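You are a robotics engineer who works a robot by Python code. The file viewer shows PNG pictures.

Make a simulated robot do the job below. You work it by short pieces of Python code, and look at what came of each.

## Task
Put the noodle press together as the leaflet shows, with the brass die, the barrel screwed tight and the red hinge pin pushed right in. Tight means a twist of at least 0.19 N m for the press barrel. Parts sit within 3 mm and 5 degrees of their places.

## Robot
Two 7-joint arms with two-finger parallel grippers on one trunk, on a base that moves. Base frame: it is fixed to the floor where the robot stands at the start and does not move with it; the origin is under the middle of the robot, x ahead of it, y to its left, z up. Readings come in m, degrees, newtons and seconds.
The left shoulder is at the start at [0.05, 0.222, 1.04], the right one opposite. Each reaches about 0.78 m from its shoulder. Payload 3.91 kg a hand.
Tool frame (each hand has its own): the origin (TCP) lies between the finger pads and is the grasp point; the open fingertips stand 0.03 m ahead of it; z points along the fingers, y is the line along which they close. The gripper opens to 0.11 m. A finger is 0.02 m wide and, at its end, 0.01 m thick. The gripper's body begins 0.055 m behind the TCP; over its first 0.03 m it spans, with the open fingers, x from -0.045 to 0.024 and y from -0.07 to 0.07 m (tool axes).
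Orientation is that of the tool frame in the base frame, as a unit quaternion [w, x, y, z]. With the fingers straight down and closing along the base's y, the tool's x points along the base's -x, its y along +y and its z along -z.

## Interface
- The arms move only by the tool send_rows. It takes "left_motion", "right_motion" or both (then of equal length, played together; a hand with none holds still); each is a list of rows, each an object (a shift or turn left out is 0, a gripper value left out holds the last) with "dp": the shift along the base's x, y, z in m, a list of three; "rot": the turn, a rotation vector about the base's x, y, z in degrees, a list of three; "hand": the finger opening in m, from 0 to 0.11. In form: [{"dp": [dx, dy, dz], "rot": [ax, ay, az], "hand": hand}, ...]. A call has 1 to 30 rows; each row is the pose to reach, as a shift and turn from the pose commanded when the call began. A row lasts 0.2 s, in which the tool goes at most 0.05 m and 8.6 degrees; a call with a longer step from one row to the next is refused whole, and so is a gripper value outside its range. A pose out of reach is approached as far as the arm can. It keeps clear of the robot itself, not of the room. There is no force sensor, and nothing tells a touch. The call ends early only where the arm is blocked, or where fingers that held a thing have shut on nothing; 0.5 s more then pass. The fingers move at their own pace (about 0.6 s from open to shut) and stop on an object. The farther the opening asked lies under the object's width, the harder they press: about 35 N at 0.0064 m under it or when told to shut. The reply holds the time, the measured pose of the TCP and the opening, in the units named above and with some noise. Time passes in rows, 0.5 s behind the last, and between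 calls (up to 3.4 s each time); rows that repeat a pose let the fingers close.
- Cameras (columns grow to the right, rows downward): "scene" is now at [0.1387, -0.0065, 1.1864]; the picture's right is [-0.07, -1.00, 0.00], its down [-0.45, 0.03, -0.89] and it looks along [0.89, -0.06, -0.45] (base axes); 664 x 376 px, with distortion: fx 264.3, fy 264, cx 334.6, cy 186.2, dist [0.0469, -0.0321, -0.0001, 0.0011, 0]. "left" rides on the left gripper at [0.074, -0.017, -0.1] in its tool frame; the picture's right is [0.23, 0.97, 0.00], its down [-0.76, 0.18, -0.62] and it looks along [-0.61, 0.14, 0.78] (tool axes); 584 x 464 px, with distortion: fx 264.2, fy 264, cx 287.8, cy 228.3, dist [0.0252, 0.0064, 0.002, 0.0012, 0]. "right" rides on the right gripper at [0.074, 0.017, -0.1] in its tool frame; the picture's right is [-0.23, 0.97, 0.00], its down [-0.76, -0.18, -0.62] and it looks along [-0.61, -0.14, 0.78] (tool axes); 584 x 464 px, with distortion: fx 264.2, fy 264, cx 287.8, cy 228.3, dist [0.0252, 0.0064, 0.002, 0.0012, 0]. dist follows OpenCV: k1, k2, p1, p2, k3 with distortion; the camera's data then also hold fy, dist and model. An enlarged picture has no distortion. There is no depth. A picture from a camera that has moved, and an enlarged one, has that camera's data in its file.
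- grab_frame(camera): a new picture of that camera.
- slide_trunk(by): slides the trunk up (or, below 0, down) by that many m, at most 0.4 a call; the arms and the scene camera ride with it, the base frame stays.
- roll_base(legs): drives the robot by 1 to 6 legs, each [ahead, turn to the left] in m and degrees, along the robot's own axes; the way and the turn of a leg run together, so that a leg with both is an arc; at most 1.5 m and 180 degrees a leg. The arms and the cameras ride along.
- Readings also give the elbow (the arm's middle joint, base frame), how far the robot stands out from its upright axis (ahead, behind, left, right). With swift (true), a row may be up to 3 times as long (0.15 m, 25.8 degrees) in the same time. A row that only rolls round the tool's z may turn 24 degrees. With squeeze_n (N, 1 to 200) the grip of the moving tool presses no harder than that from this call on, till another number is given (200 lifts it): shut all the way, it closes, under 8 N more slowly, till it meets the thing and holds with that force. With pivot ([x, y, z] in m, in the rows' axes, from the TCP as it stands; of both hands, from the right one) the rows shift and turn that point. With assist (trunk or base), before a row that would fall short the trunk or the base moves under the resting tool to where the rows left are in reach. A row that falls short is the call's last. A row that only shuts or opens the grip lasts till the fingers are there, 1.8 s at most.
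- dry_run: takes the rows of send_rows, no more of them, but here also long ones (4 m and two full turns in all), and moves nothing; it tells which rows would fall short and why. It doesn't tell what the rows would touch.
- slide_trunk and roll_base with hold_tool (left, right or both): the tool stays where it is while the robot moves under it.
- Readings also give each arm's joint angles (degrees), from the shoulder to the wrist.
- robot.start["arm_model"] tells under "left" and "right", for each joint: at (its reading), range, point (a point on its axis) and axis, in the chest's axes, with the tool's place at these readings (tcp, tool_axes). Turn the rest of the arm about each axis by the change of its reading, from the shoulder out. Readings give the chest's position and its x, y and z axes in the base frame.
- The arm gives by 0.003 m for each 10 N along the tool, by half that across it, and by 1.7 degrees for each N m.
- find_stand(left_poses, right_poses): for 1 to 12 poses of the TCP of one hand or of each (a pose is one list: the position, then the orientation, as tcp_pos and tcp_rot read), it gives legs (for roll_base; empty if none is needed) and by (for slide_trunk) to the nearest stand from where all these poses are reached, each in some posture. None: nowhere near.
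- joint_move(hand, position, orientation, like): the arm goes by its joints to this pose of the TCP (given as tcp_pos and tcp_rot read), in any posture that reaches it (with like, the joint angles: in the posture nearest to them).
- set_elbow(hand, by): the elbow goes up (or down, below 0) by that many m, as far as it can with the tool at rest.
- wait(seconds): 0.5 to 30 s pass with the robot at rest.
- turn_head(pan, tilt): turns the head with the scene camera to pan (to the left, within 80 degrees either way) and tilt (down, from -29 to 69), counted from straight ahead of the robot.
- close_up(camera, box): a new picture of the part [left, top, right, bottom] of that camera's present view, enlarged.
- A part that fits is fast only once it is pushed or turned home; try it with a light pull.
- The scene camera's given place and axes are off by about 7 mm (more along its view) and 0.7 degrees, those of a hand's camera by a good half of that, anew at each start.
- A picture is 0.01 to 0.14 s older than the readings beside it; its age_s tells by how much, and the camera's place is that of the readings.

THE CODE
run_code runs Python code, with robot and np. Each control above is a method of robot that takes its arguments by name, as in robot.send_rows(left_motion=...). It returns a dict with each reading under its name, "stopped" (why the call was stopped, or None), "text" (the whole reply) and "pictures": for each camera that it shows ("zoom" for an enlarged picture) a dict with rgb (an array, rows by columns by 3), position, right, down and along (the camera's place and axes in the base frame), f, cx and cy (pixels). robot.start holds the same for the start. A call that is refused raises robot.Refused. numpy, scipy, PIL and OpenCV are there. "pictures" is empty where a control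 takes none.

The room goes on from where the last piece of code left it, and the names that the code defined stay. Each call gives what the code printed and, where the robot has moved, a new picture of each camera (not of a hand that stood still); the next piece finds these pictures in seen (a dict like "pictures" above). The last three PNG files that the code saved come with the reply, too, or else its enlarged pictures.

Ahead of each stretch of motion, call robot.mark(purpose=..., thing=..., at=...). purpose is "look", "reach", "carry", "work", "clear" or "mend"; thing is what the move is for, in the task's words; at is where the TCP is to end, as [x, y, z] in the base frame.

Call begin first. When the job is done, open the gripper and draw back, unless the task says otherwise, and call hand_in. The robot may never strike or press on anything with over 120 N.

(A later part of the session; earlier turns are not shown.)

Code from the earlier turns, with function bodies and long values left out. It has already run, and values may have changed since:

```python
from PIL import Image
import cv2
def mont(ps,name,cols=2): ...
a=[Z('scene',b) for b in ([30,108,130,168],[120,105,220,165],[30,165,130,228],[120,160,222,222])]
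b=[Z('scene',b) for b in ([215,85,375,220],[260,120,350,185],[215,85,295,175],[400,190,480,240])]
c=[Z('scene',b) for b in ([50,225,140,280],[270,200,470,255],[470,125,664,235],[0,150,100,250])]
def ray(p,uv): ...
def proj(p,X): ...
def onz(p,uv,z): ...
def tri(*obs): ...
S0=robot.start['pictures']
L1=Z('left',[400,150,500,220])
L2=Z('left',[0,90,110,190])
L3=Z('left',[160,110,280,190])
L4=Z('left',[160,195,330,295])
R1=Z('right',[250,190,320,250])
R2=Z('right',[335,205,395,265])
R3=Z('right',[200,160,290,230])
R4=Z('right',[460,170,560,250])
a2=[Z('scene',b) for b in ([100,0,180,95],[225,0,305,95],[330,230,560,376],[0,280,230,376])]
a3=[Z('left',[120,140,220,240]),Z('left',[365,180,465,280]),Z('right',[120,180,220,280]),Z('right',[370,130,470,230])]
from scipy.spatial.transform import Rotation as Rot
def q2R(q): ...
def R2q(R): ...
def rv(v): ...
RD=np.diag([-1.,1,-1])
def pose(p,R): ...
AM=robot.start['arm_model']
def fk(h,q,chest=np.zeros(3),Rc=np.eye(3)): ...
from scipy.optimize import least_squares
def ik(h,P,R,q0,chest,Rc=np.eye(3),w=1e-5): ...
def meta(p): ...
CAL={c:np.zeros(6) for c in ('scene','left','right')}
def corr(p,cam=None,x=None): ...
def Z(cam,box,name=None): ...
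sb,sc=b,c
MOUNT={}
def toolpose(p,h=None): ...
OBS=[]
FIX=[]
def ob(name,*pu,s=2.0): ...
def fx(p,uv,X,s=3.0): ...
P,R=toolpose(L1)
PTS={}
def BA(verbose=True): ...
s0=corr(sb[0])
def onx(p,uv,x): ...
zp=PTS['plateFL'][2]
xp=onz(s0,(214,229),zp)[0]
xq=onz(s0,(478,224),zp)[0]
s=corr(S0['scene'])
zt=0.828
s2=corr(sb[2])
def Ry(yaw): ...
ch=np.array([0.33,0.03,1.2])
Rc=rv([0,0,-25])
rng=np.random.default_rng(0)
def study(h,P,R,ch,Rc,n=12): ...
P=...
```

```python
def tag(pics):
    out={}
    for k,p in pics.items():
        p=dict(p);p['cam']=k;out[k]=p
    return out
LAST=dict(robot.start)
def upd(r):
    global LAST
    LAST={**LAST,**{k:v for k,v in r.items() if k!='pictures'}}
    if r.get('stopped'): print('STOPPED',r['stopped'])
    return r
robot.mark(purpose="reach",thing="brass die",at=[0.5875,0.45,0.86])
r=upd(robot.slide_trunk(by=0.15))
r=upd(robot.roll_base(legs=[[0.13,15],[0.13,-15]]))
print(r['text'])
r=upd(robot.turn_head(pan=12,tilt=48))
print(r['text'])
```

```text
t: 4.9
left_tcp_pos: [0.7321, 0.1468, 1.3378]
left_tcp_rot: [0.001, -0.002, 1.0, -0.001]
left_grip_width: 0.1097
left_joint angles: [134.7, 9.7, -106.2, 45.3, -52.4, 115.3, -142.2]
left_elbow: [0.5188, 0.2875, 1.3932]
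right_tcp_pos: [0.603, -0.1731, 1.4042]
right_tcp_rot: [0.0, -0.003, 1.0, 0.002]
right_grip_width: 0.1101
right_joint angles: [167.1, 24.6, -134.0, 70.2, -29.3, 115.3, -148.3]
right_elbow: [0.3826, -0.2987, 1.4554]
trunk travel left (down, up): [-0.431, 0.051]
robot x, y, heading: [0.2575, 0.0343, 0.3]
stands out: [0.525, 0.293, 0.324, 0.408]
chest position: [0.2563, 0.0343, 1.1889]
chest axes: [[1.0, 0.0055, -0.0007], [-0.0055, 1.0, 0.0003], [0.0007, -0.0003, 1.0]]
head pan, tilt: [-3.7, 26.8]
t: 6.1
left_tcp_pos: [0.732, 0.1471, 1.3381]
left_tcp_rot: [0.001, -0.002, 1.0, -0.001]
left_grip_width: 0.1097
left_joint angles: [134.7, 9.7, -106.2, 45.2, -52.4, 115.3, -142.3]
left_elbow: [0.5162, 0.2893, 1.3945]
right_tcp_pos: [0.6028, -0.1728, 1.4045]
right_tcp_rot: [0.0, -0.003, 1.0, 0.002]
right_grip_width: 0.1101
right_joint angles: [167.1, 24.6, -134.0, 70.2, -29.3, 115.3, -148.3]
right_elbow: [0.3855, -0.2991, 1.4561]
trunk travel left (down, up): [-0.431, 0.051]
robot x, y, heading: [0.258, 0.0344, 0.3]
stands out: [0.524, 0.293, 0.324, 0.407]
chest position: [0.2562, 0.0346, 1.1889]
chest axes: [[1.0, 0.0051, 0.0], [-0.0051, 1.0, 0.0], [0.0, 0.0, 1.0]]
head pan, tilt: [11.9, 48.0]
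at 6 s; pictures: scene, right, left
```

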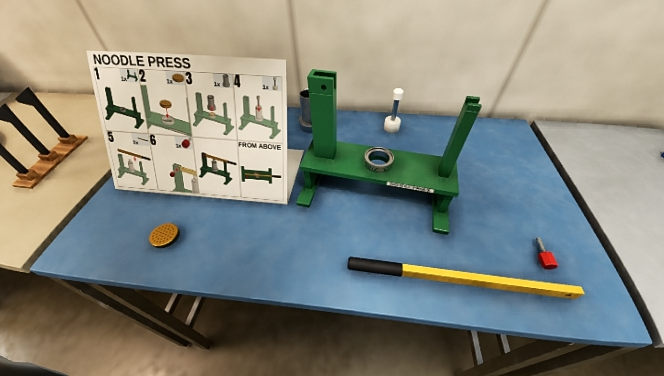

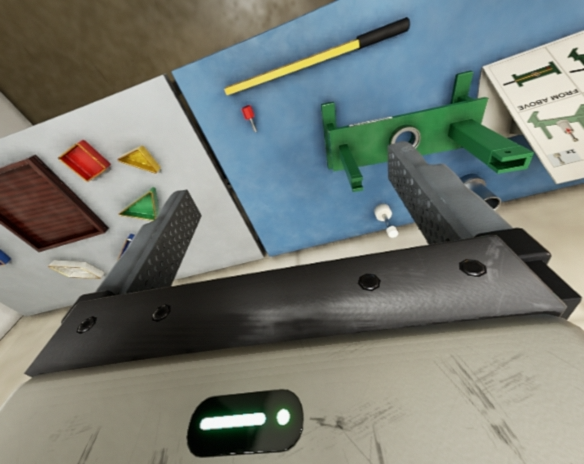

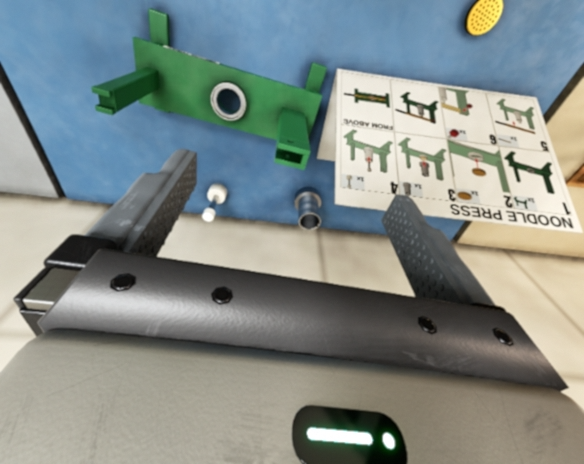

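```python
S1=tag(seen)
def ZA(cam,X,zoom=6):
    p=dict(robot.grab_frame(camera=cam)['pictures'][cam]);p['cam']=cam
    u,v=proj(corr(p),X);H,W=p['rgb'].shape[:2]
    w,h=W/zoom/2,H/zoom/2
    u=np.clip(u,w,W-w);v=np.clip(v,h,H-h)
    return Z(cam,[u-w,v-h,u+w,v+h])
s1=[ZA('scene',X) for X in ([.5875,.45,.835],[.785,.047,.935],[.8,.16,1.085],[.79,-.083,1.07],[.66,-.3,.84],[.98,.02,.88])]
mont(s1,'a.png')
l1=[ZA('left',X) for X in ([.5875,.45,.835],[.785,.047,.935],[.8,.16,1.085],[.79,-.083,1.07],[1.015,.265,.89],[1.0,.02,.88])]
mont(l1,'b.png',3)
r1=[ZA('right',X) for X in ([.66,-.3,.84],[.785,.047,.935],[.8,.16,1.085],[.79,-.083,1.07],[1.015,.265,.89],[1.0,.02,.88])]
mont(r1,'c.png',3)
```

```text
at 6 s; pictures: a.png, b.png, c.png
```

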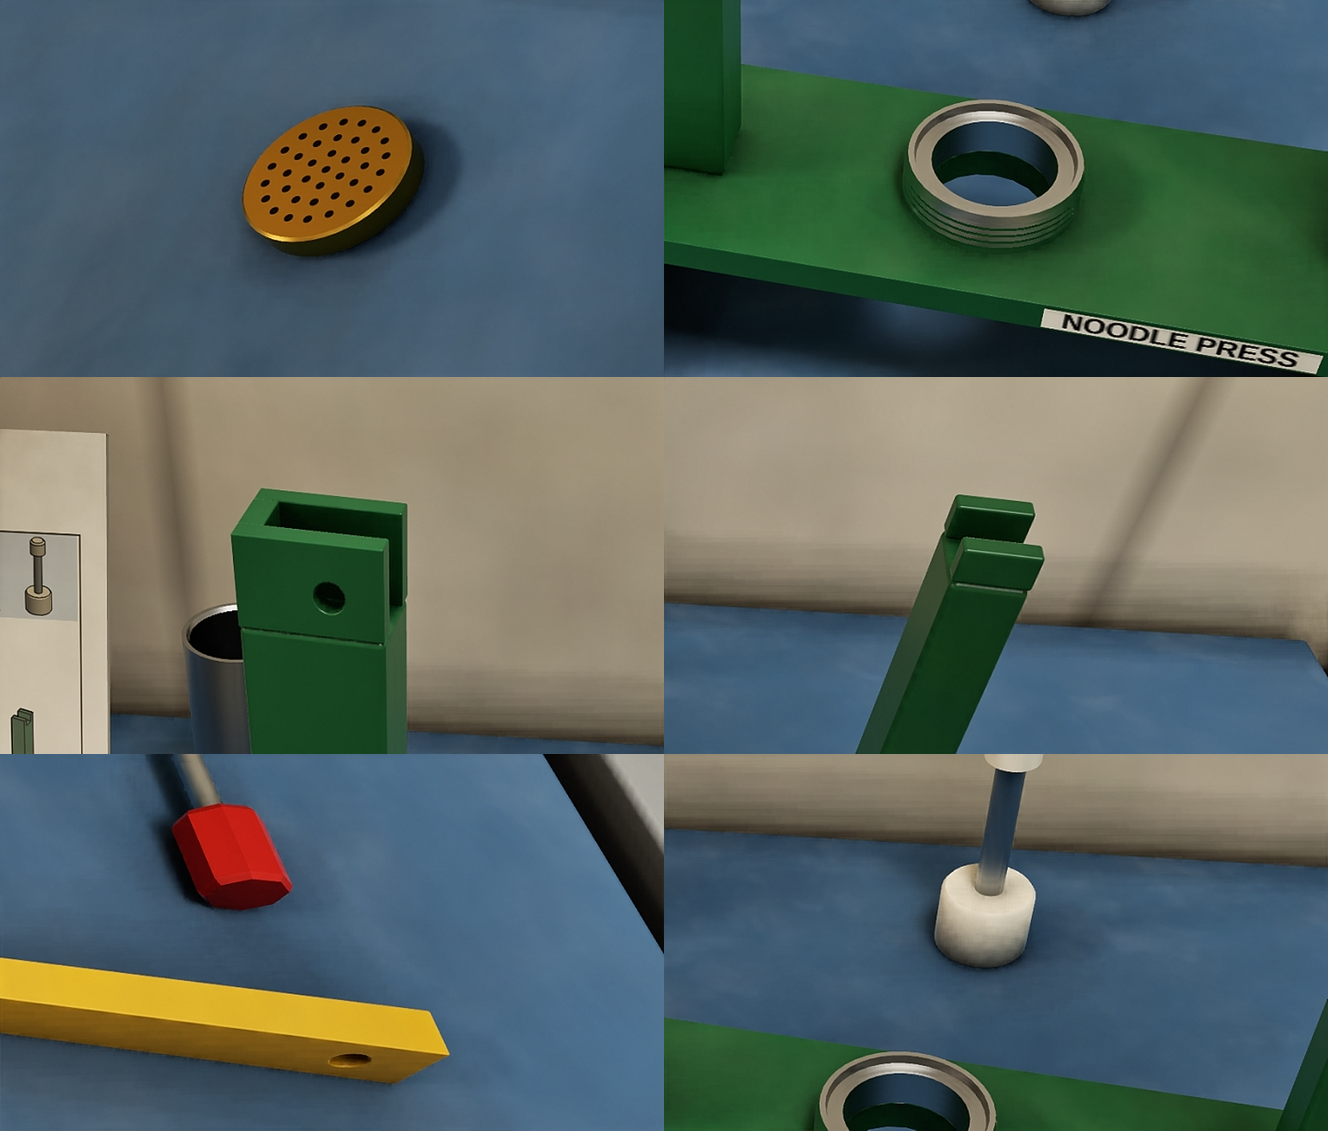

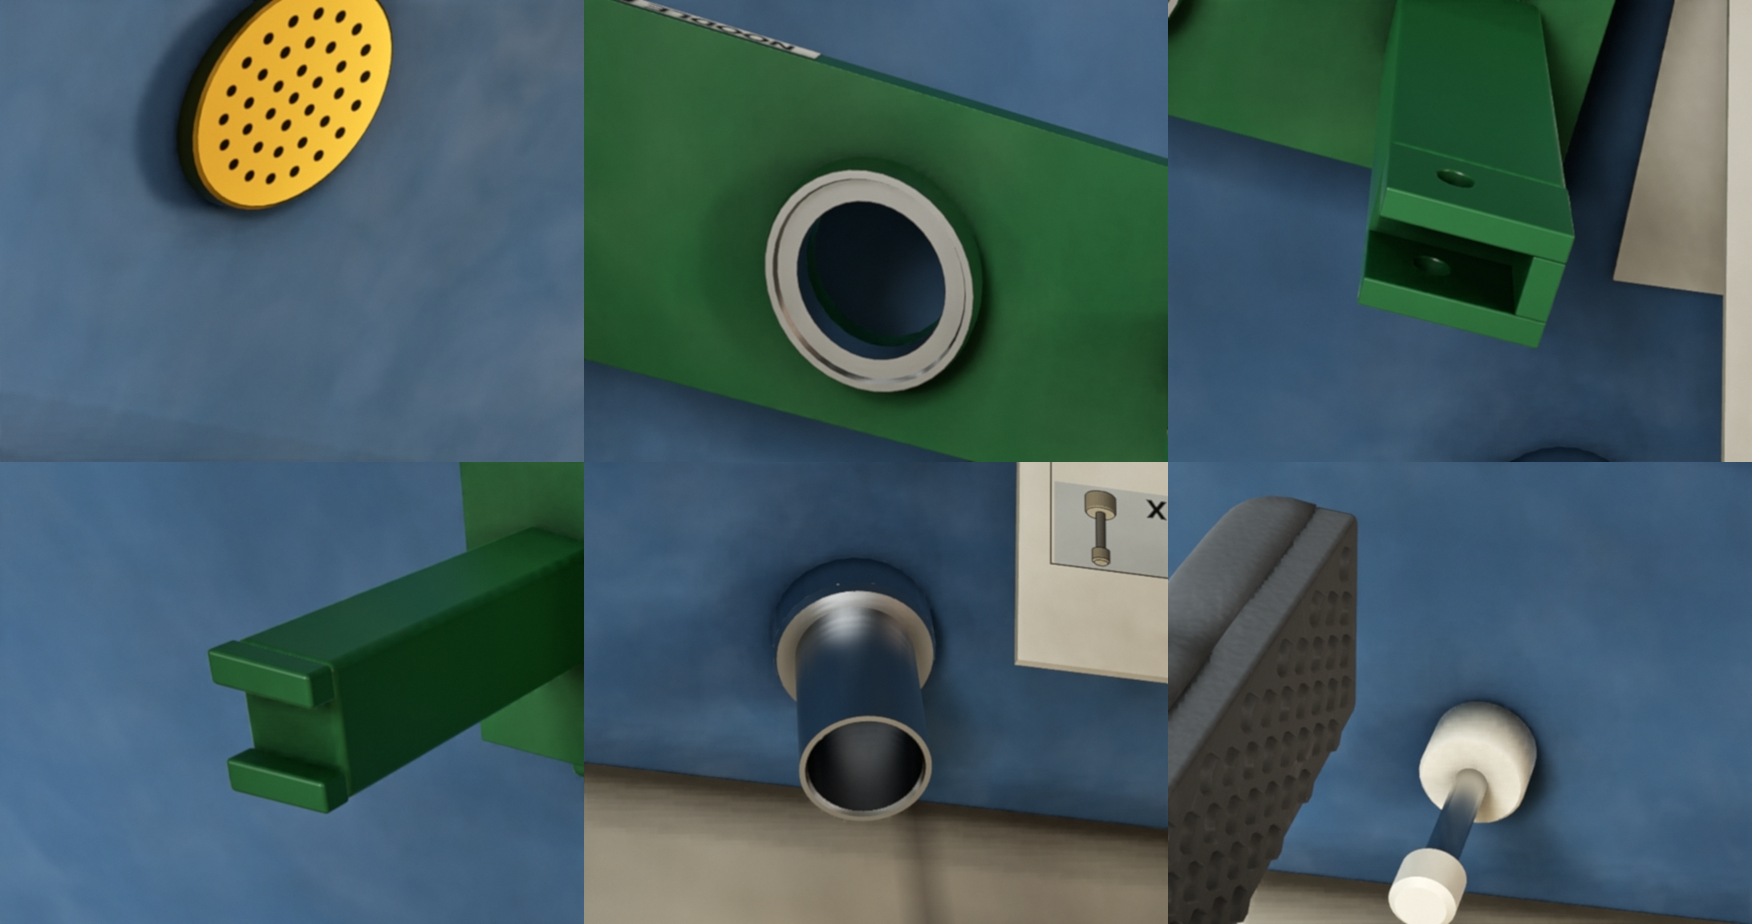

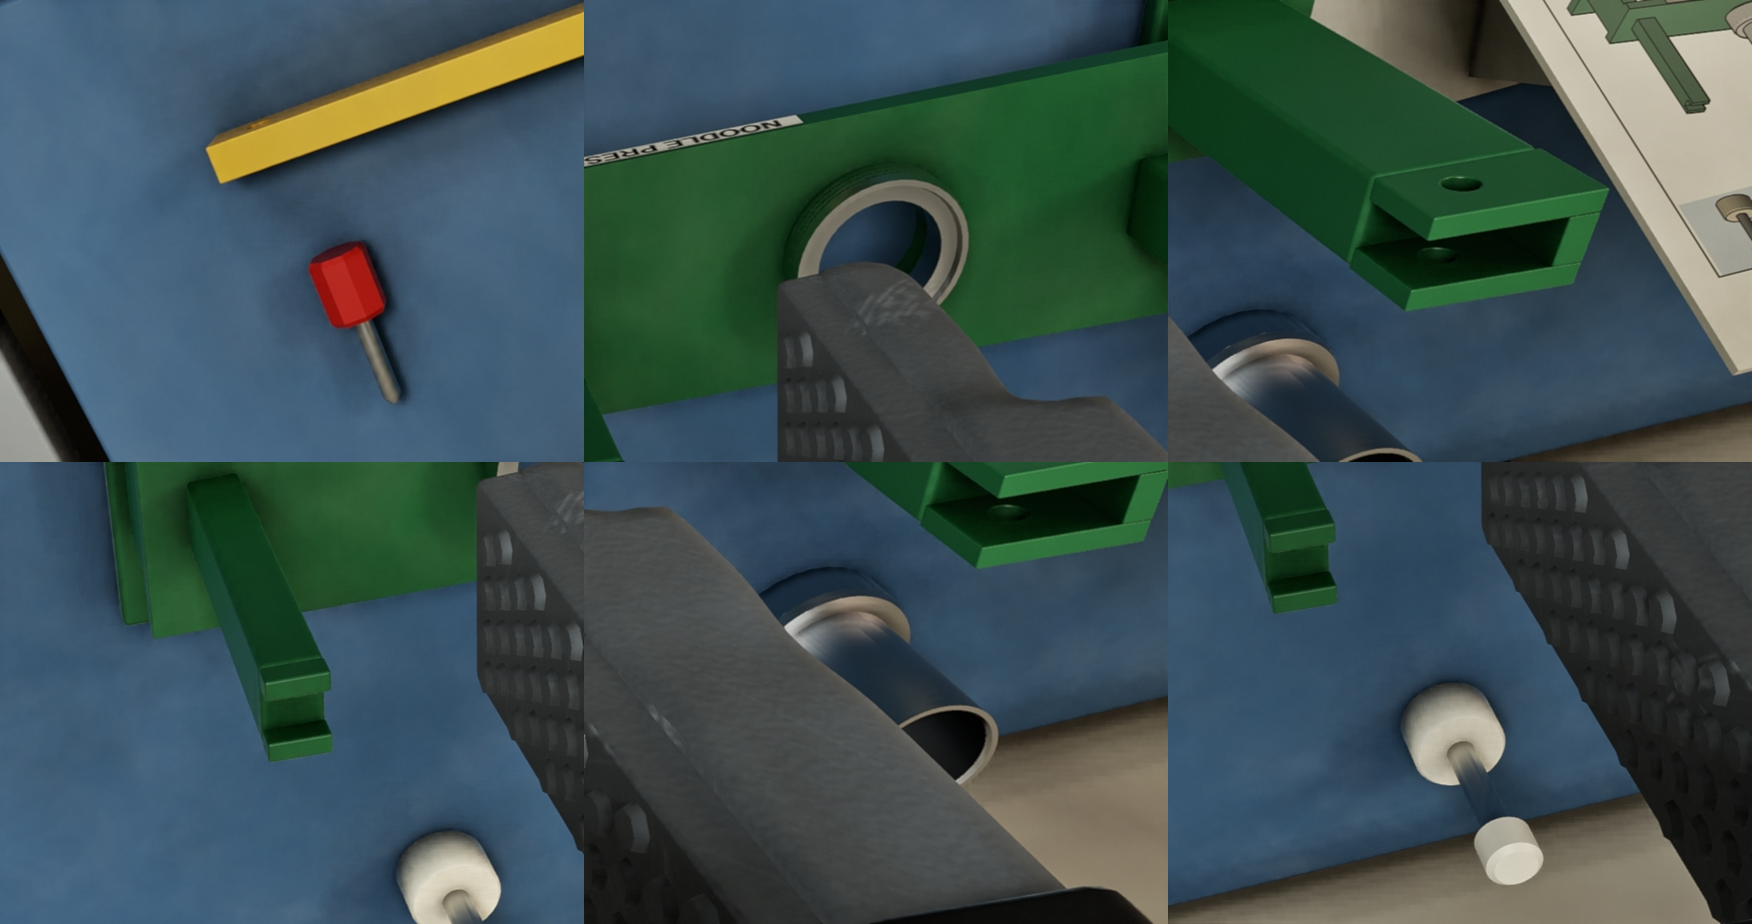

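```python
ob('die0',(s1[0],(325,169)),(l1[0],(294,98)),s=1.5)
ob('phole',(s1[2],(329,221)),(l1[2],(287,178)),(r1[2],(293,184)),(sb[2],(290,78)),s=1.5)
ob('phole2',(l1[2],(264,265)),(r1[2],(268,255)))
ob('pFL',(s1[2],(231,156)),(l1[2],(406,237)),(r1[2],(441,189)),(sb[2],(236,49)))
ob('pFR',(s1[2],(384,174)),(l1[2],(218,188)),(r1[2],(266,219)))
ob('pBL',(s1[2],(261,111)),(l1[2],(370,347)),(r1[2],(405,283)))
ob('pBR',(s1[2],(407,126)),(l1[2],(190,301)),(r1[2],(239,310)))
ob('label',(s1[1],(381,308)),(l1[1],(231,58)),(r1[1],(219,123)),(sb[1],(339,307)),(L4,(186,205)))
ob('lhole',(s1[4],(350,306)));ob('ltf',(s1[4],(450,300)),(r1[0],(206,149)));ob('ltb',(s1[4],(430,257)),(r1[0],(221,184)))
ob('pltop',(l1[5],(254,440)),(r1[5],(343,401)),(sb[1],(353,52)),s=3)
BA()
from scipy.ndimage import map_coordinates,gaussian_filter
def circ(C,r,n=72,R=np.eye(3)):
    t=np.linspace(0,2*np.pi,n,endpoint=False);return np.array(C)+r*np.c_[np.cos(t),np.sin(t),0*t]@R.T
def draw(p,curves,col=(255,0,255),pts=[]):
    im=np.ascontiguousarray(p['rgb'].copy());q=corr(p)
    for cu in curves:
        for u in np.atleast_2d(proj(q,cu)):
            if np.all(np.abs(u)<5000): cv2.circle(im,(int(round(u[0]*16)),int(round(u[1]*16))),12,col,-1,cv2.LINE_AA,4)
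    return im
def fitc(obs,x0,fixz=False):
    def f(x):
        z=x0[2] if fixz else x[2]
        return [np.linalg.norm(onz(corr(p),u,z)[:2]-x[:2])-x[3] for p,us in obs for u in us]+[1e-4*(x[2]-x0[2])]
    s=least_squares(f,x0,x_scale=1e-3);return s.x,np.abs(s.fun).max()
print('ring',fitc([(s1[1],[(244,155),(420,162),(331,100),(333,216)]),(l1[1],[(182,268),(389,292),(275,170),(297,392)]),(r1[1],[(384,240),(318,179),(214,275)]),(sb[1],[(222,232),(357,225),(292,203)])],[.785,.047,.94,.028]))
print('barrel top',fitc([(l1[4],[(215,306),(348,304),(282,254),(281,359)]),(r1[4],[(414,277),(370,243),(380,316)]),(s1[2],[(182,258),(230,227),(228,285)])],[1.015,.265,.93,.025]))
```

```text
scene [ 2.4 -3.3 -1. ] [-0.53 -0.16  0.63] sd [0.8 1.1 0.6] [0.12 0.09 0.07]
left [-4.1 -0.9 -0.2] [-0.45 -0.41  0.15] sd [0.3 0.3 0.4] [0.1  0.08 0.07]
right [1.3 2.1 1.7] [-0.34 -0.16  0.3 ] sd [0.3 0.3 0.5] [0.09 0.07 0.06]
die0 [0.5926 0.4588 0.8317] [1.  1.  1.2] [0.6 1.3 1.3 0.9]
lhole [ 0.6248 -0.3028  0.8305] [1.1 0.9 1. ] [0.5 1.8 0.9 0.5]
ltf [ 0.6262 -0.3222  0.8425] [1.  0.8 0.9] [0.7 1.4 0.8 0.9 0.4]
ltb [ 0.6389 -0.3215  0.8424] [1.  0.8 0.9] [0.6 1.  0.9 1.  0.6]
pintip [ 0.7353 -0.2847  0.8303] [2.7 1.6 2.4] [1.3 2.5 2.4]
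lyb [ 0.6027 -0.0229  0.8464] [2.3 1.3 3.6] [1.5 0.8]
plateFL [0.7563 0.2083 0.9154] [4.4 1.9 3.7] [0.5 0.3]
footL [0.7245 0.199  0.831 ] [4.6 3.3 4.9] [0.9 4.8 2.5]
phole [0.7916 0.1576 1.0786] [0.6 0.5 0.7] [1.1 1.  0.3 0.3]
phole2 [0.8139 0.1571 1.0775] [0.9 0.7 1.4] [0.3 0.3]
pFL [0.7928 0.1854 1.0944] [0.7 0.5 0.8] [0.8 0.5 0.4 1.6]
pFR [0.7915 0.1418 1.0939] [0.7 0.5 0.8] [0.4 1.  0.8]
pBL [0.821  0.1846 1.0942] [0.8 0.6 0.9] [0.1 0.1 0.1]
pBR [0.8191 0.1409 1.0946] [0.8 0.5 0.8] [0.5 0.7 0.4]
label [0.7511 0.0244 0.9139] [0.9 0.6 0.9] [0.1 1.  0.4 0.6 1.9]
pltop [1.0615 0.0225 0.9412] [2.7 1.1 2.5] [2.3 3.5 2.8]
fix [1.8 2.4 3.9 6.  1.9 5.3 3.  2.3 1.8 1.5 4.4]
ring (array([0.8023, 0.0475, 0.9323, 0.0304]), np.float64(0.0009808628406421521))
barrel top (array([1.0324, 0.2641, 0.9246, 0.0269]), np.float64(0.002378611222841401))
at 6 s; pictures: none, as the robot has not moved
```

```python
def edgepts(p,C,r,win=6,n=90,arc=None,sign=0,R=np.eye(3)):
    q=corr(p);g=gaussian_filter(p['rgb'].astype(float),(0.8,0.8,0))
    U=proj(q,circ(C,r,n,R));T=np.roll(U,-1,0)-np.roll(U,1,0);N=np.c_[T[:,1],-T[:,0]];N/=np.linalg.norm(N,axis=1)[:,None]
    N*=np.sign(((U-proj(q,C))*N).sum(1))[:,None]
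    out=[];ts=np.arange(-win,win+.01,.25);H,W=g.shape[:2]
    for i in range(n):
        if arc is not None and not ((i*360/n-arc[0])%360<=(arc[1]-arc[0])): continue
        P=U[i]+ts[:,None]*N[i]
        if P.min()<1 or P[:,0].max()>W-2 or P[:,1].max()>H-2: continue
        v=np.array([map_coordinates(g[...,k],[P[:,1],P[:,0]],order=1) for k in range(3)])
        d=np.gradient(gaussian_filter(v,(0,2)),axis=1)
        d=np.linalg.norm(d,axis=0) if sign==0 else sign*d.sum(0)/1.7
        j=d.argmax()
        if d[j]>1.0 and 1<j<len(ts)-2: out.append(P[j])
    return np.array(out)
def rays(p,U):
    q=corr(p);U=np.atleast_2d(U)
    return np.array(q['position']),np.array(q['along'])+np.outer((U[:,0]-q['cx'])/q['f'],q['right'])+np.outer((U[:,1]-q['cy'])/q['f'],q['down'])
def autoc(ps,x0,fixz=False,fixr=False,wins=(6,3),sign=0,arcs=None):
    x=np.array(x0,float)
    for w in wins:
        E=[edgepts(p,x[:3],x[3],w,sign=sign,arc=None if arcs is None else arcs[i]) for i,p in enumerate(ps)]
        E=[rays(p,e) for p,e in zip(ps,E) if len(e)]
        def f(x):
            o=[np.linalg.norm((o+d*((x[2]-o[2])/d[:,2:]))[:,:2]-x[:2],axis=1)-x[3] for o,d in E]
            return np.r_[np.concatenate(o),(100 if fixz else 1e-3)*(x[2]-x0[2]),(100 if fixr else 1e-3)*(x[3]-x0[3])]
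        s=least_squares(f,x,x_scale=1e-3,loss='soft_l1',f_scale=1.5e-4);x=s.x
    print(x,'n',len(s.fun),'mad mm',round(float(np.median(np.abs(s.fun)))*1e3,2))
    return x
ro=autoc([s1[1],l1[1],r1[1],sb[1]],[.8023,.0475,.9323,.0302],sign=-1)
ri=autoc([l1[1]],[.8023,.0475,.929,.0215],sign=1,fixz=True)
ri=autoc([s1[1],l1[1],r1[1]],ri,sign=1)
di=autoc([s1[0],l1[0],L1,sc[0]],[.5926,.4588,.8317,.0255],sign=-1)
ba=autoc([l1[4],r1[4],s1[2]],[1.0324,.2641,.9246,.0255],sign=-1,wins=(8,5,3))
mont([draw(p,[circ(ro[:3],ro[3]),circ(ri[:3],ri[3]),circ(ro[:3],.027)]) for p in (s1[1],l1[1],sb[1])]+[draw(p,[circ(di[:3],di[3]),circ(di[:3]-[0,0,.01],di[3])]) for p in (s1[0],sc[0])]+[draw(p,[circ(ba[:3],ba[3]),circ([ba[0],ba[1],.8217],.035)]) for p in (l1[4],)],'a.png',2)
```

```text
[0.8021 0.0476 0.9327 0.0304] n 313 mad mm 0.26
[0.8026 0.0471 0.929  0.0218] n 92 mad mm 0.0
[0.8022 0.0477 0.9293 0.0219] n 246 mad mm 0.27
[0.5921 0.4578 0.8315 0.0265] n 264 mad mm 0.27
[1.0324 0.264  0.9252 0.0272] n 172 mad mm 0.11
at 6 s; pictures: a.png
```

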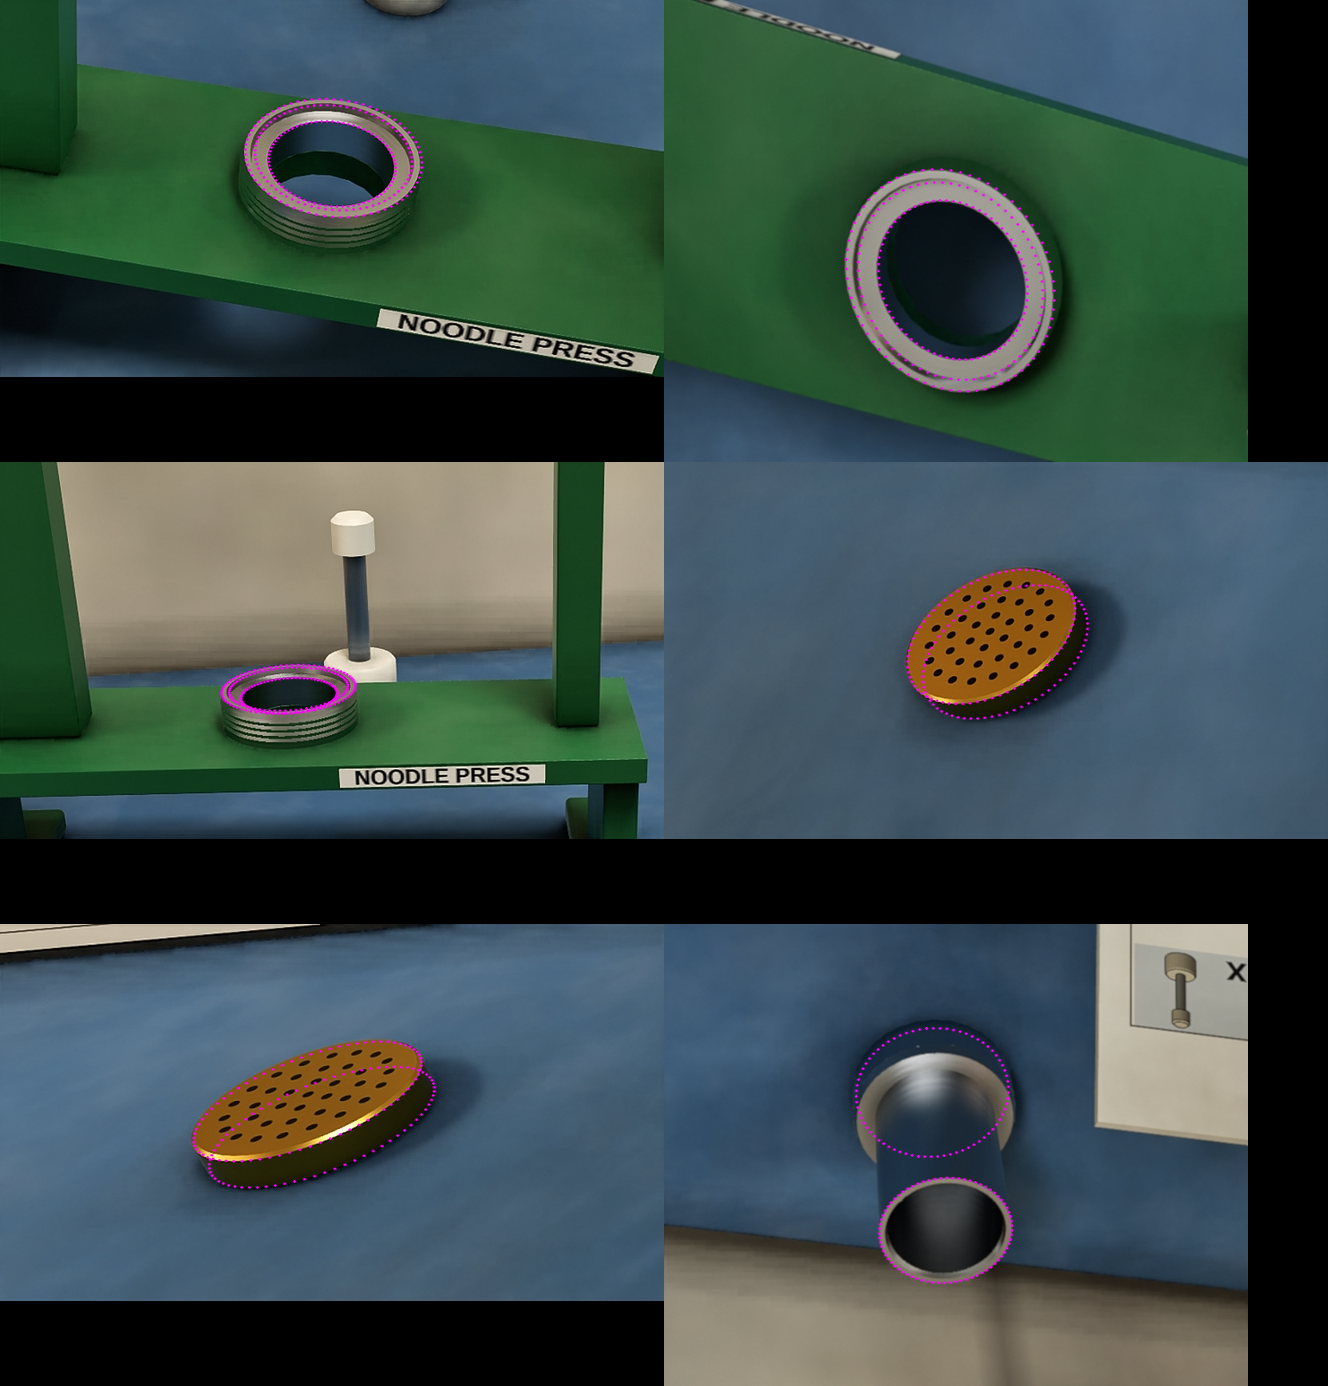

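```python
from scipy.spatial.transform import Slerp
def cur(h):
    p=dict(robot.grab_frame(camera=h)['pictures'][h]);p['cam']=h
    return toolpose(p)
def plan(h,wps,v=0.04,w=7.5,hand=None,nmin=2,start=None,blend=0.04,handspan=(0,1)):
    P0,R0=start or cur(h)
    Ps=[P0]+[np.array(x[0],float) for x in wps];Rs=[R0]
    for x in wps: Rs.append(Rs[-1] if x[1] is None else x[1])
    L=[max(np.linalg.norm(Ps[i+1]-Ps[i])/v,np.degrees(Rot.from_matrix(Rs[i+1]@Rs[i].T).magnitude())/w,1e-3) for i in range(len(wps))]
    S=np.r_[0,np.cumsum(L)];T=S[-1]
    n=max(nmin,int(np.ceil(T+(1.4 if T>3 else 0))))
    wt=np.ones(n)
    if T>3: wt[[0,-1]]=0.45;wt[[1,-2]]=0.85
    ss=np.cumsum(wt)/wt.sum()*T
    sl=Slerp(S,Rot.from_matrix(Rs));Ps=np.array(Ps)
    pos=lambda s:np.array([np.interp(s,S,Ps[:,k]) for k in range(3)]).T
    g0=LAST[h+'_grip_width'];rows=[]
    for i,s in enumerate(ss):
        s=min(s,T);bw=min(blend/v,s,T-s)
        P=pos(np.linspace(s-bw,s+bw,9)).mean(0)
        row={'dp':[float(x) for x in P-P0],'rot':[float(x) for x in np.degrees(Rot.from_matrix(sl(s).as_matrix()@R0.T).as_rotvec())]}
        if hand is not None and (i+1)/n>=handspan[0]: row['hand']=float(hand)
        rows.append(row)
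    return rows
def yawtilt(R):
    return round(float(np.degrees(np.arctan2(-R[1,0],-R[0,0]))),2),np.degrees(R[:2,2]).round(2)
def stat(h):
    P,R=cur(h);print(h,'t',LAST['t'],P,yawtilt(R),'read',LAST[h+'_tcp_pos'],'g',LAST[h+'_grip_width'],'q',LAST[h+'_joint angles'],'elb',LAST[h+'_elbow'],'chest',LAST['chest position'][2]);return P,R
def send(h,rows,**kw):
    while rows:
        part,rows=rows[:30],rows[30:]
        r=upd(robot.send_rows(**{h+'_motion':part},**kw))
        extra=[l for l in r['text'].split('\n') if l.split(':')[0] not in robot.start]
        if extra: print(extra)
        if r['stopped']: return r
        d=np.array(part[-1].get('dp',[0,0,0]));Rl=rv(part[-1].get('rot',[0,0,0]))
        rows=[{**x,'dp':list(np.array(x['dp'])-d),'rot':list(np.degrees(Rot.from_matrix(rv(x['rot'])@Rl.T).as_rotvec()))} for x in rows]
    return r
def dry(h,rows):
    if len(rows)>30: rows=rows[::-2][::-1]
    r=robot.dry_run(**{h+'_motion':rows});print('DRY',len(rows),r['text']);return r
def go(h,wps,kw={},**k):
    r=send(h,plan(h,wps,**k),**kw);stat(h);return r
DIE=np.array([0.5923,0.4582,0.832])
rows=plan('left',[([0.62,0.40,1.06],Ry(20)),([DIE[0],DIE[1],0.90],Ry(25))],hand=0.075,handspan=(0.4,1))
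d=dry('left',rows);print({k:v for k,v in d.items()})
```

```text
DRY 16 every row is in reach
{'stopped': None, 'text': 'every row is in reach', 'every row is in reach': '', 'pictures': {}}
at 6 s; pictures: scene
```

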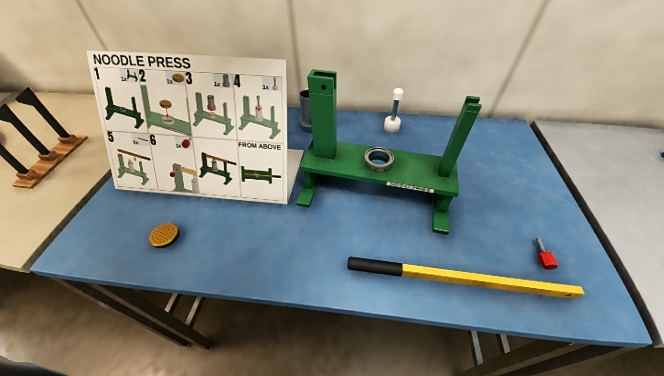

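```python
robot.mark(purpose="reach",thing="brass die",at=[0.5923,0.4582,0.856])
send('left',rows);P,R=stat('left')
l2=[ZA('left',DIE,3)];s2=[ZA('scene',DIE+[0,0,.03],4)]
tips=lambda P,R,g:[P+R@[x,y*g/2,.03] for x in (.01,-.01) for y in (-1,1)]
T=tips(P,R,LAST['left_grip_width'])
mont([draw(p,[circ(DIE,.0265),[DIE],T]) for p in l2+s2],'a.png')
```

```text
["left joints allow a turn about the tool's z of: [40.0, -300.0]"]
left t 9.8 [0.592  0.4572 0.9021] (25.19, array([-0.15, -0.27])) read [0.5921, 0.458, 0.9012] g 0.0753 q [112.3, 86.7, -132.6, 110.9, -95.9, 70.7, -130.5] elb [0.3378, 0.5544, 1.1896] chest 1.1896
at 10 s; pictures: scene, left, a.png
```

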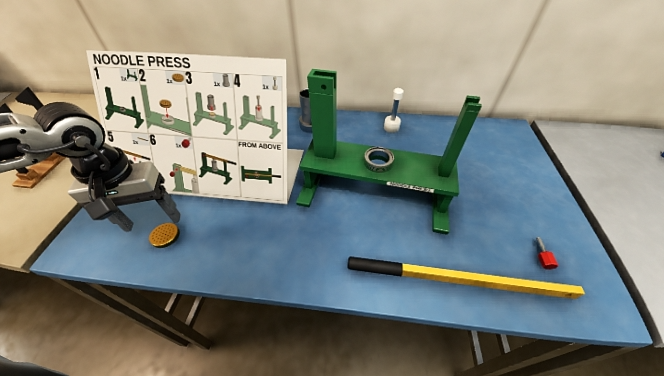

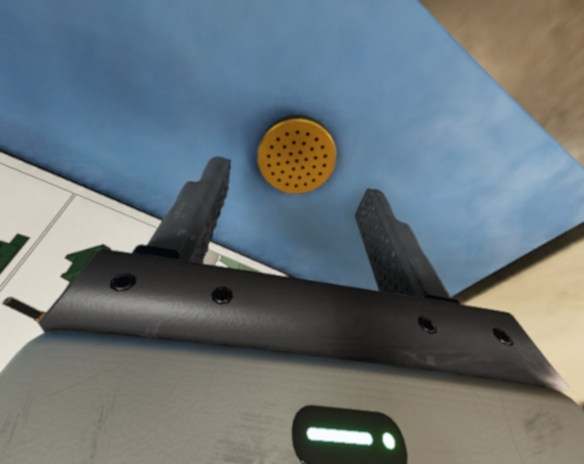

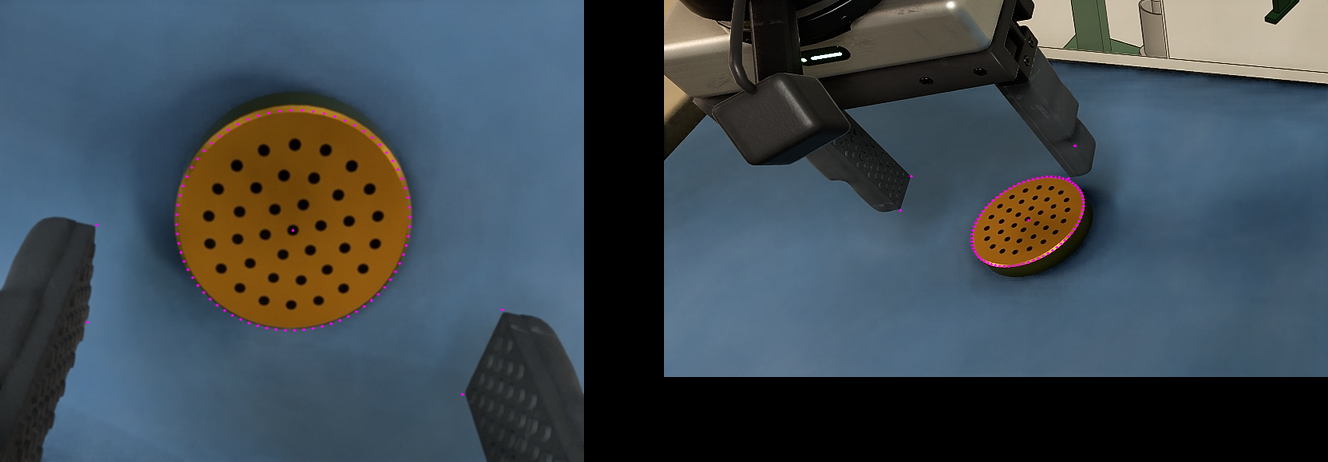

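```python
ob('die0',(l2[0],(293,230)),s=1.0)
def grip(rows,g,n=1):
    return rows+[{**rows[-1],'hand':float(g)} for i in range(n)]
rows=grip(plan('left',[([DIE[0],DIE[1],0.8548],Ry(25))],v=0.016),0.0)
send('left',rows,squeeze_n=30);P,R=stat('left')
l3=[ZA('left',DIE,2.5)];s3=[ZA('scene',DIE,6)]
T=tips(P,R,LAST['left_grip_width'])
mont([draw(p,[circ(DIE-[0,0,.0015],.0265),[DIE],T]) for p in l3+s3],'a.png')
```

```text
["left joints allow a turn about the tool's z of: [40.0, -300.0]"]
left t 11.9 [0.5935 0.4595 0.8526] (24.75, array([0.17, 0.2 ])) read [0.5937, 0.4602, 0.8534] g 0.0525 q [96.2, 83.1, -125.6, 107.1, -98.9, 61.7, -129.4] elb [0.3558, 0.551, 1.1812] chest 1.1892
at 12 s; pictures: scene, left, a.png
```

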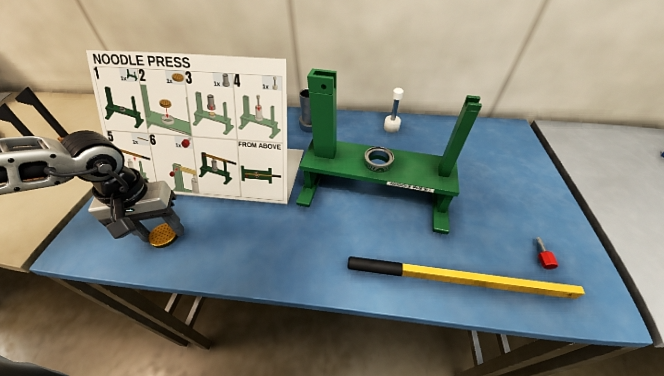

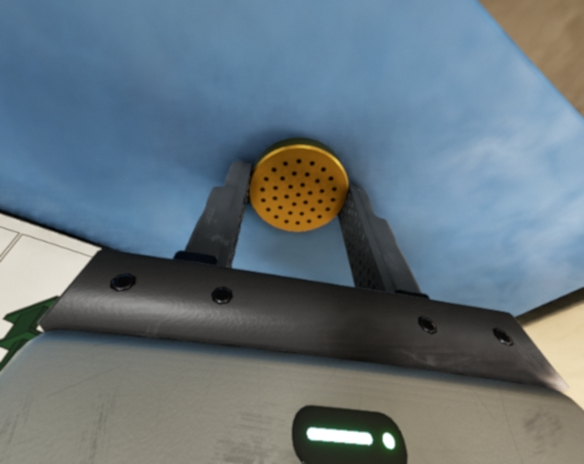

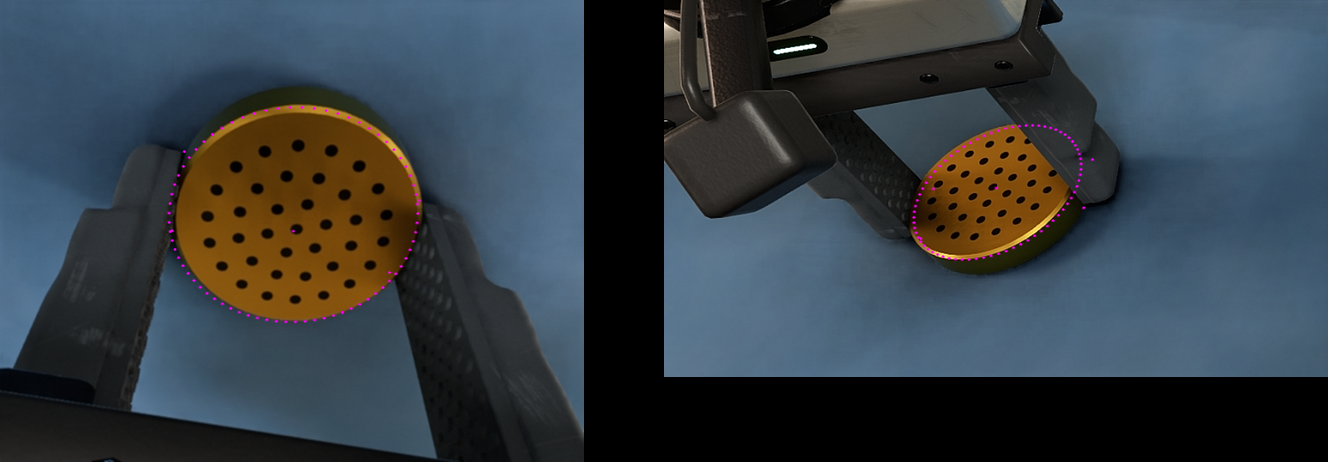

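```python
CMD={'left':(np.array([0.5926,0.4592,0.8527]),Ry(24.85)),'right':cur('right')}
CMD['left']=((CMD['left'][0]+P)/2,R)
_send=send
def send(h,rows,**kw):
    r=_send(h,rows,**kw)
    if r['stopped']: CMD[h]=cur(h)
    else: CMD[h]=(CMD[h][0]+np.array(rows[-1].get('dp',[0,0,0])),rv(rows[-1].get('rot',[0,0,0]))@CMD[h][1])
    return r
_plan=plan
def plan(h,wps,**k):
    k.setdefault('start',CMD[h]);return _plan(h,wps,**k)
dt=R.T@(onz(corr(l3[0]),(296,229),0.832)-P);print('die top in tool',dt)
RING=np.array([0.8022,0.0476,0.9327])
Rt=Ry(-2);tg=RING-Rt@dt;tg[2]=0.976
rows=plan('left',[([0.595,0.45,0.92],None),([0.65,0.16,1.0],Ry(8)),([0.72,0.05,1.005],Rt),(tg+[0,0,0.02],Rt),(tg,Rt)],blend=0.03)
d=dry('left',rows)
if 'every row' in d['text']:
    robot.mark(purpose="carry",thing="brass die",at=[float(tg[0]),float(tg[1]),0.963])
    send('left',rows);P,R=stat('left');print(CMD['left'][0])
    l4=[ZA('left',RING+[0,0,.01],2.5)];s4=[ZA('scene',RING+[0,0,.01],6)];r4=[ZA('right',RING+[0,0,.01],6)]
    D=P+R@dt;print(D)
    mont([draw(p,[circ(D-[0,0,.0015],.0265),[D],circ(RING,.0304)]) for p in l4+s4+r4],'a.png')
```

```text
die top in tool [ 0.0023 -0.0001  0.0206]
DRY 17 every row is in reach
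["left joints allow a turn about the tool's z of: [40.0, -310.0]"]
left t 15.9 [0.8035 0.0471 0.9762] (-1.95, array([0.01, 0.09])) read [0.8038, 0.0469, 0.976] g 0.0525 q [93.3, 2.4, -102.2, 53.1, -80.1, 82.5, -132.5] elb [0.605, 0.2533, 1.1989] chest 1.1896
[0.8045 0.0477 0.976 ]
[0.8012 0.0471 0.9556]
at 16 s; pictures: scene, left, a.png
```

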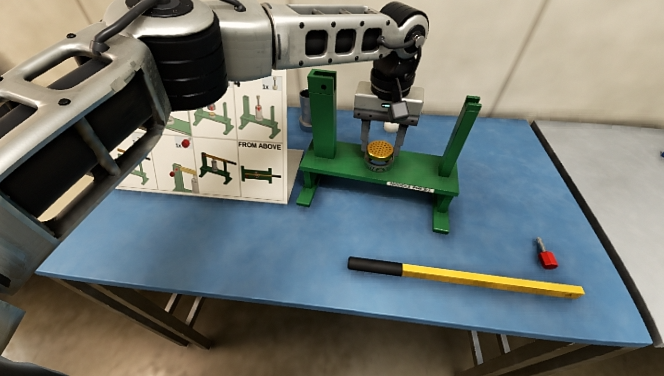

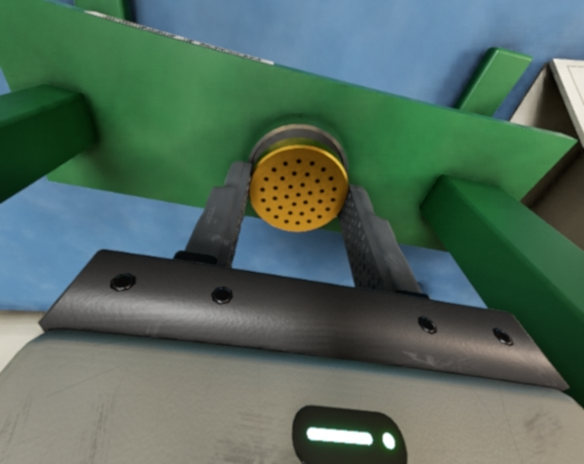

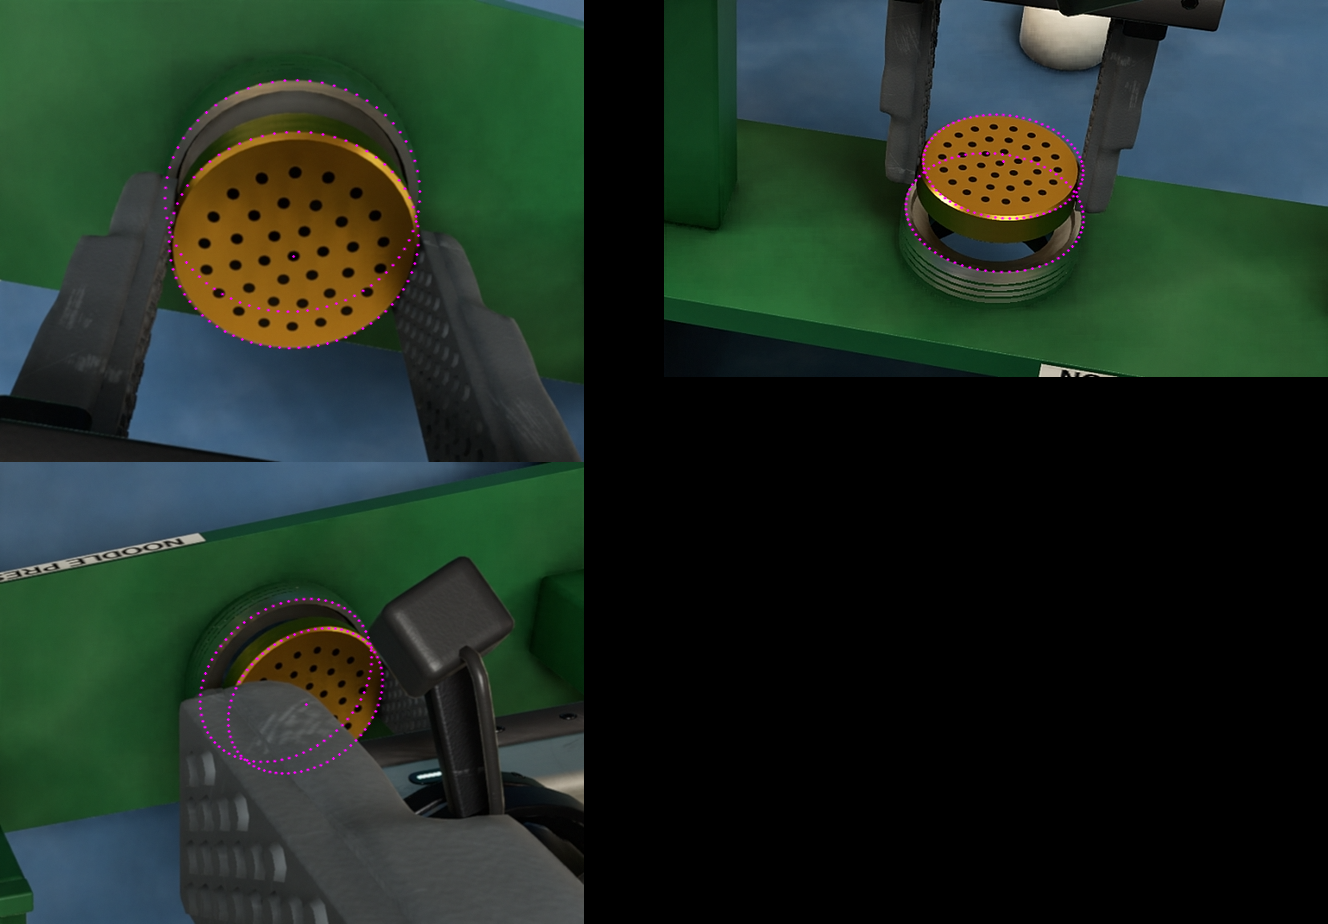

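```python
rows=plan('left',[(CMD['left'][0]+[0.0006,0.0004,-0.0135],None)],v=0.005)
send('left',rows);P,R=stat('left');print(CMD['left'][0])
l5=[ZA('left',RING+[0,0,.005],3)];s5=[ZA('scene',RING+[0,0,.01],6)]
D=P+R@dt;print(D)
mont([draw(p,[[D]]) for p in l5+s5],'a.png')
```

```text
["left joints allow a turn about the tool's z of: [40.0, -310.0]"]
left t 16.8 [0.8051 0.0472 0.9643] (-2.13, array([0.05, 0.2 ])) read [0.8042, 0.0483, 0.9645] g 0.0525 q [92.0, 2.2, -102.7, 52.6, -80.7, 81.3, -132.9] elb [0.6046, 0.2493, 1.1954] chest 1.1897
[0.8051 0.0481 0.9625]
[0.8028 0.0472 0.9437]
at 17 s; pictures: scene, left, a.png
```

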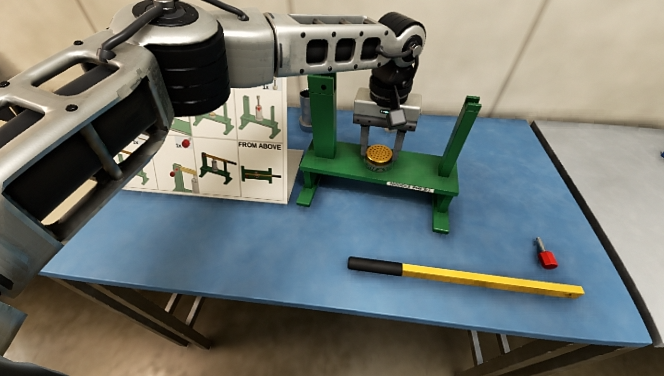

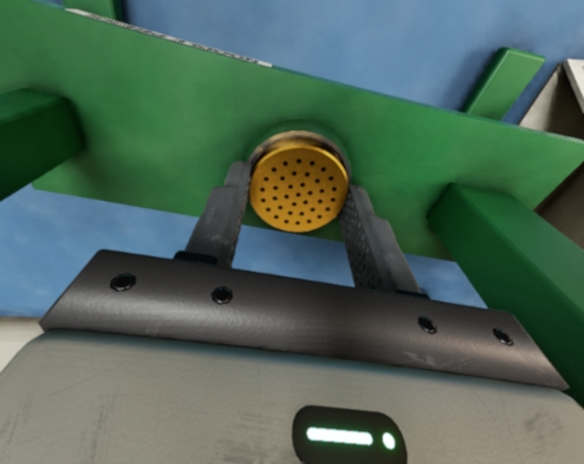

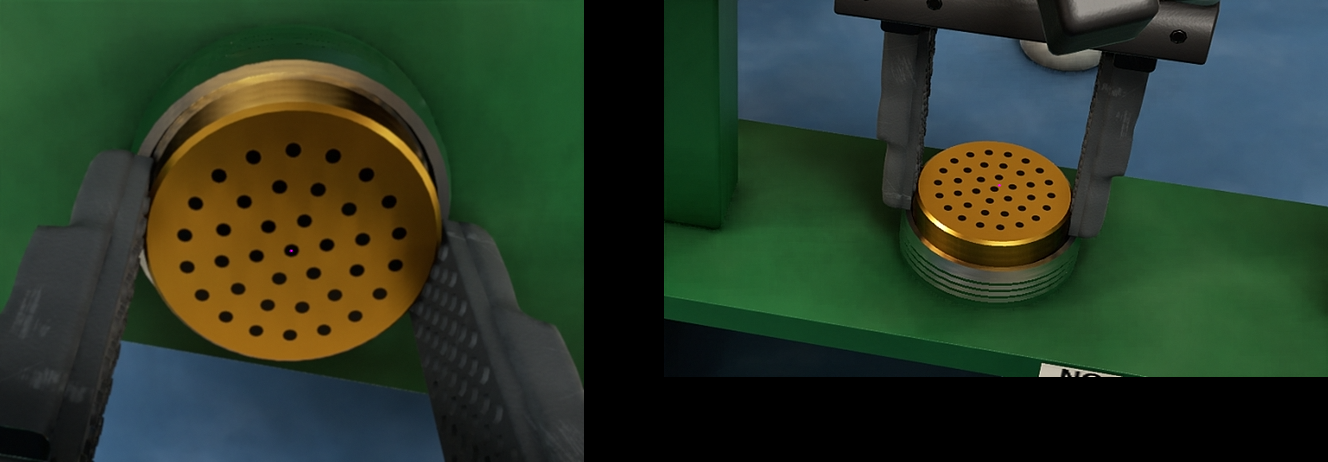

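```python
P,R=cur('left');print(P,yawtilt(R))
l5=[ZA('left',RING+[0,0,.005],3)];s5b=[ZA('scene',RING+[0,0,.01],6)];r5=[ZA('right',RING+[0,0,.01],6)]
for p in (s1[1],s4[0],s5[0],s5b[0]): print(p['position'],p['along'],p['right'],p['cx'],p['cy'])
def up(im,box,k=3):
    im=im['rgb'] if isinstance(im,dict) else im
    return cv2.resize(im[box[1]:box[3],box[0]:box[2]],None,fx=k,fy=k,interpolation=cv2.INTER_CUBIC)
mont([up(draw(s5b[0],[circ(RING,.0304),[[RING[0],RING[1],z] for z in (0.9407,0.9437)]]),[200,110,460,320]),up(r5[0],[170,110,430,320])],'a.png')
print(tri((corr(l5[0]),(291,250)),(corr(s5b[0]),(330,184))))
```

```text
[0.8051 0.0472 0.9643] (-2.13, array([0.05, 0.2 ]))
[0.379  0.0525 1.3017] [ 0.6546  0.1417 -0.7426] [ 0.2116 -0.9774  0.    ] 64.9 334.5
[0.3791 0.0525 1.301 ] [ 0.6544  0.1418 -0.7428] [ 0.2117 -0.9773 -0.0001] 60.8 391.4
[0.3784 0.0524 1.3012] [ 0.6549  0.1418 -0.7423] [ 0.2116 -0.9773  0.    ] 61.7 390.8
[0.3784 0.0524 1.3012] [ 0.6549  0.1418 -0.7423] [ 0.2116 -0.9773  0.    ] 61.7 390.8
(array([0.8038, 0.0482, 0.9424]), [0.0008, 0.0008])
at 17 s; pictures: a.png
```

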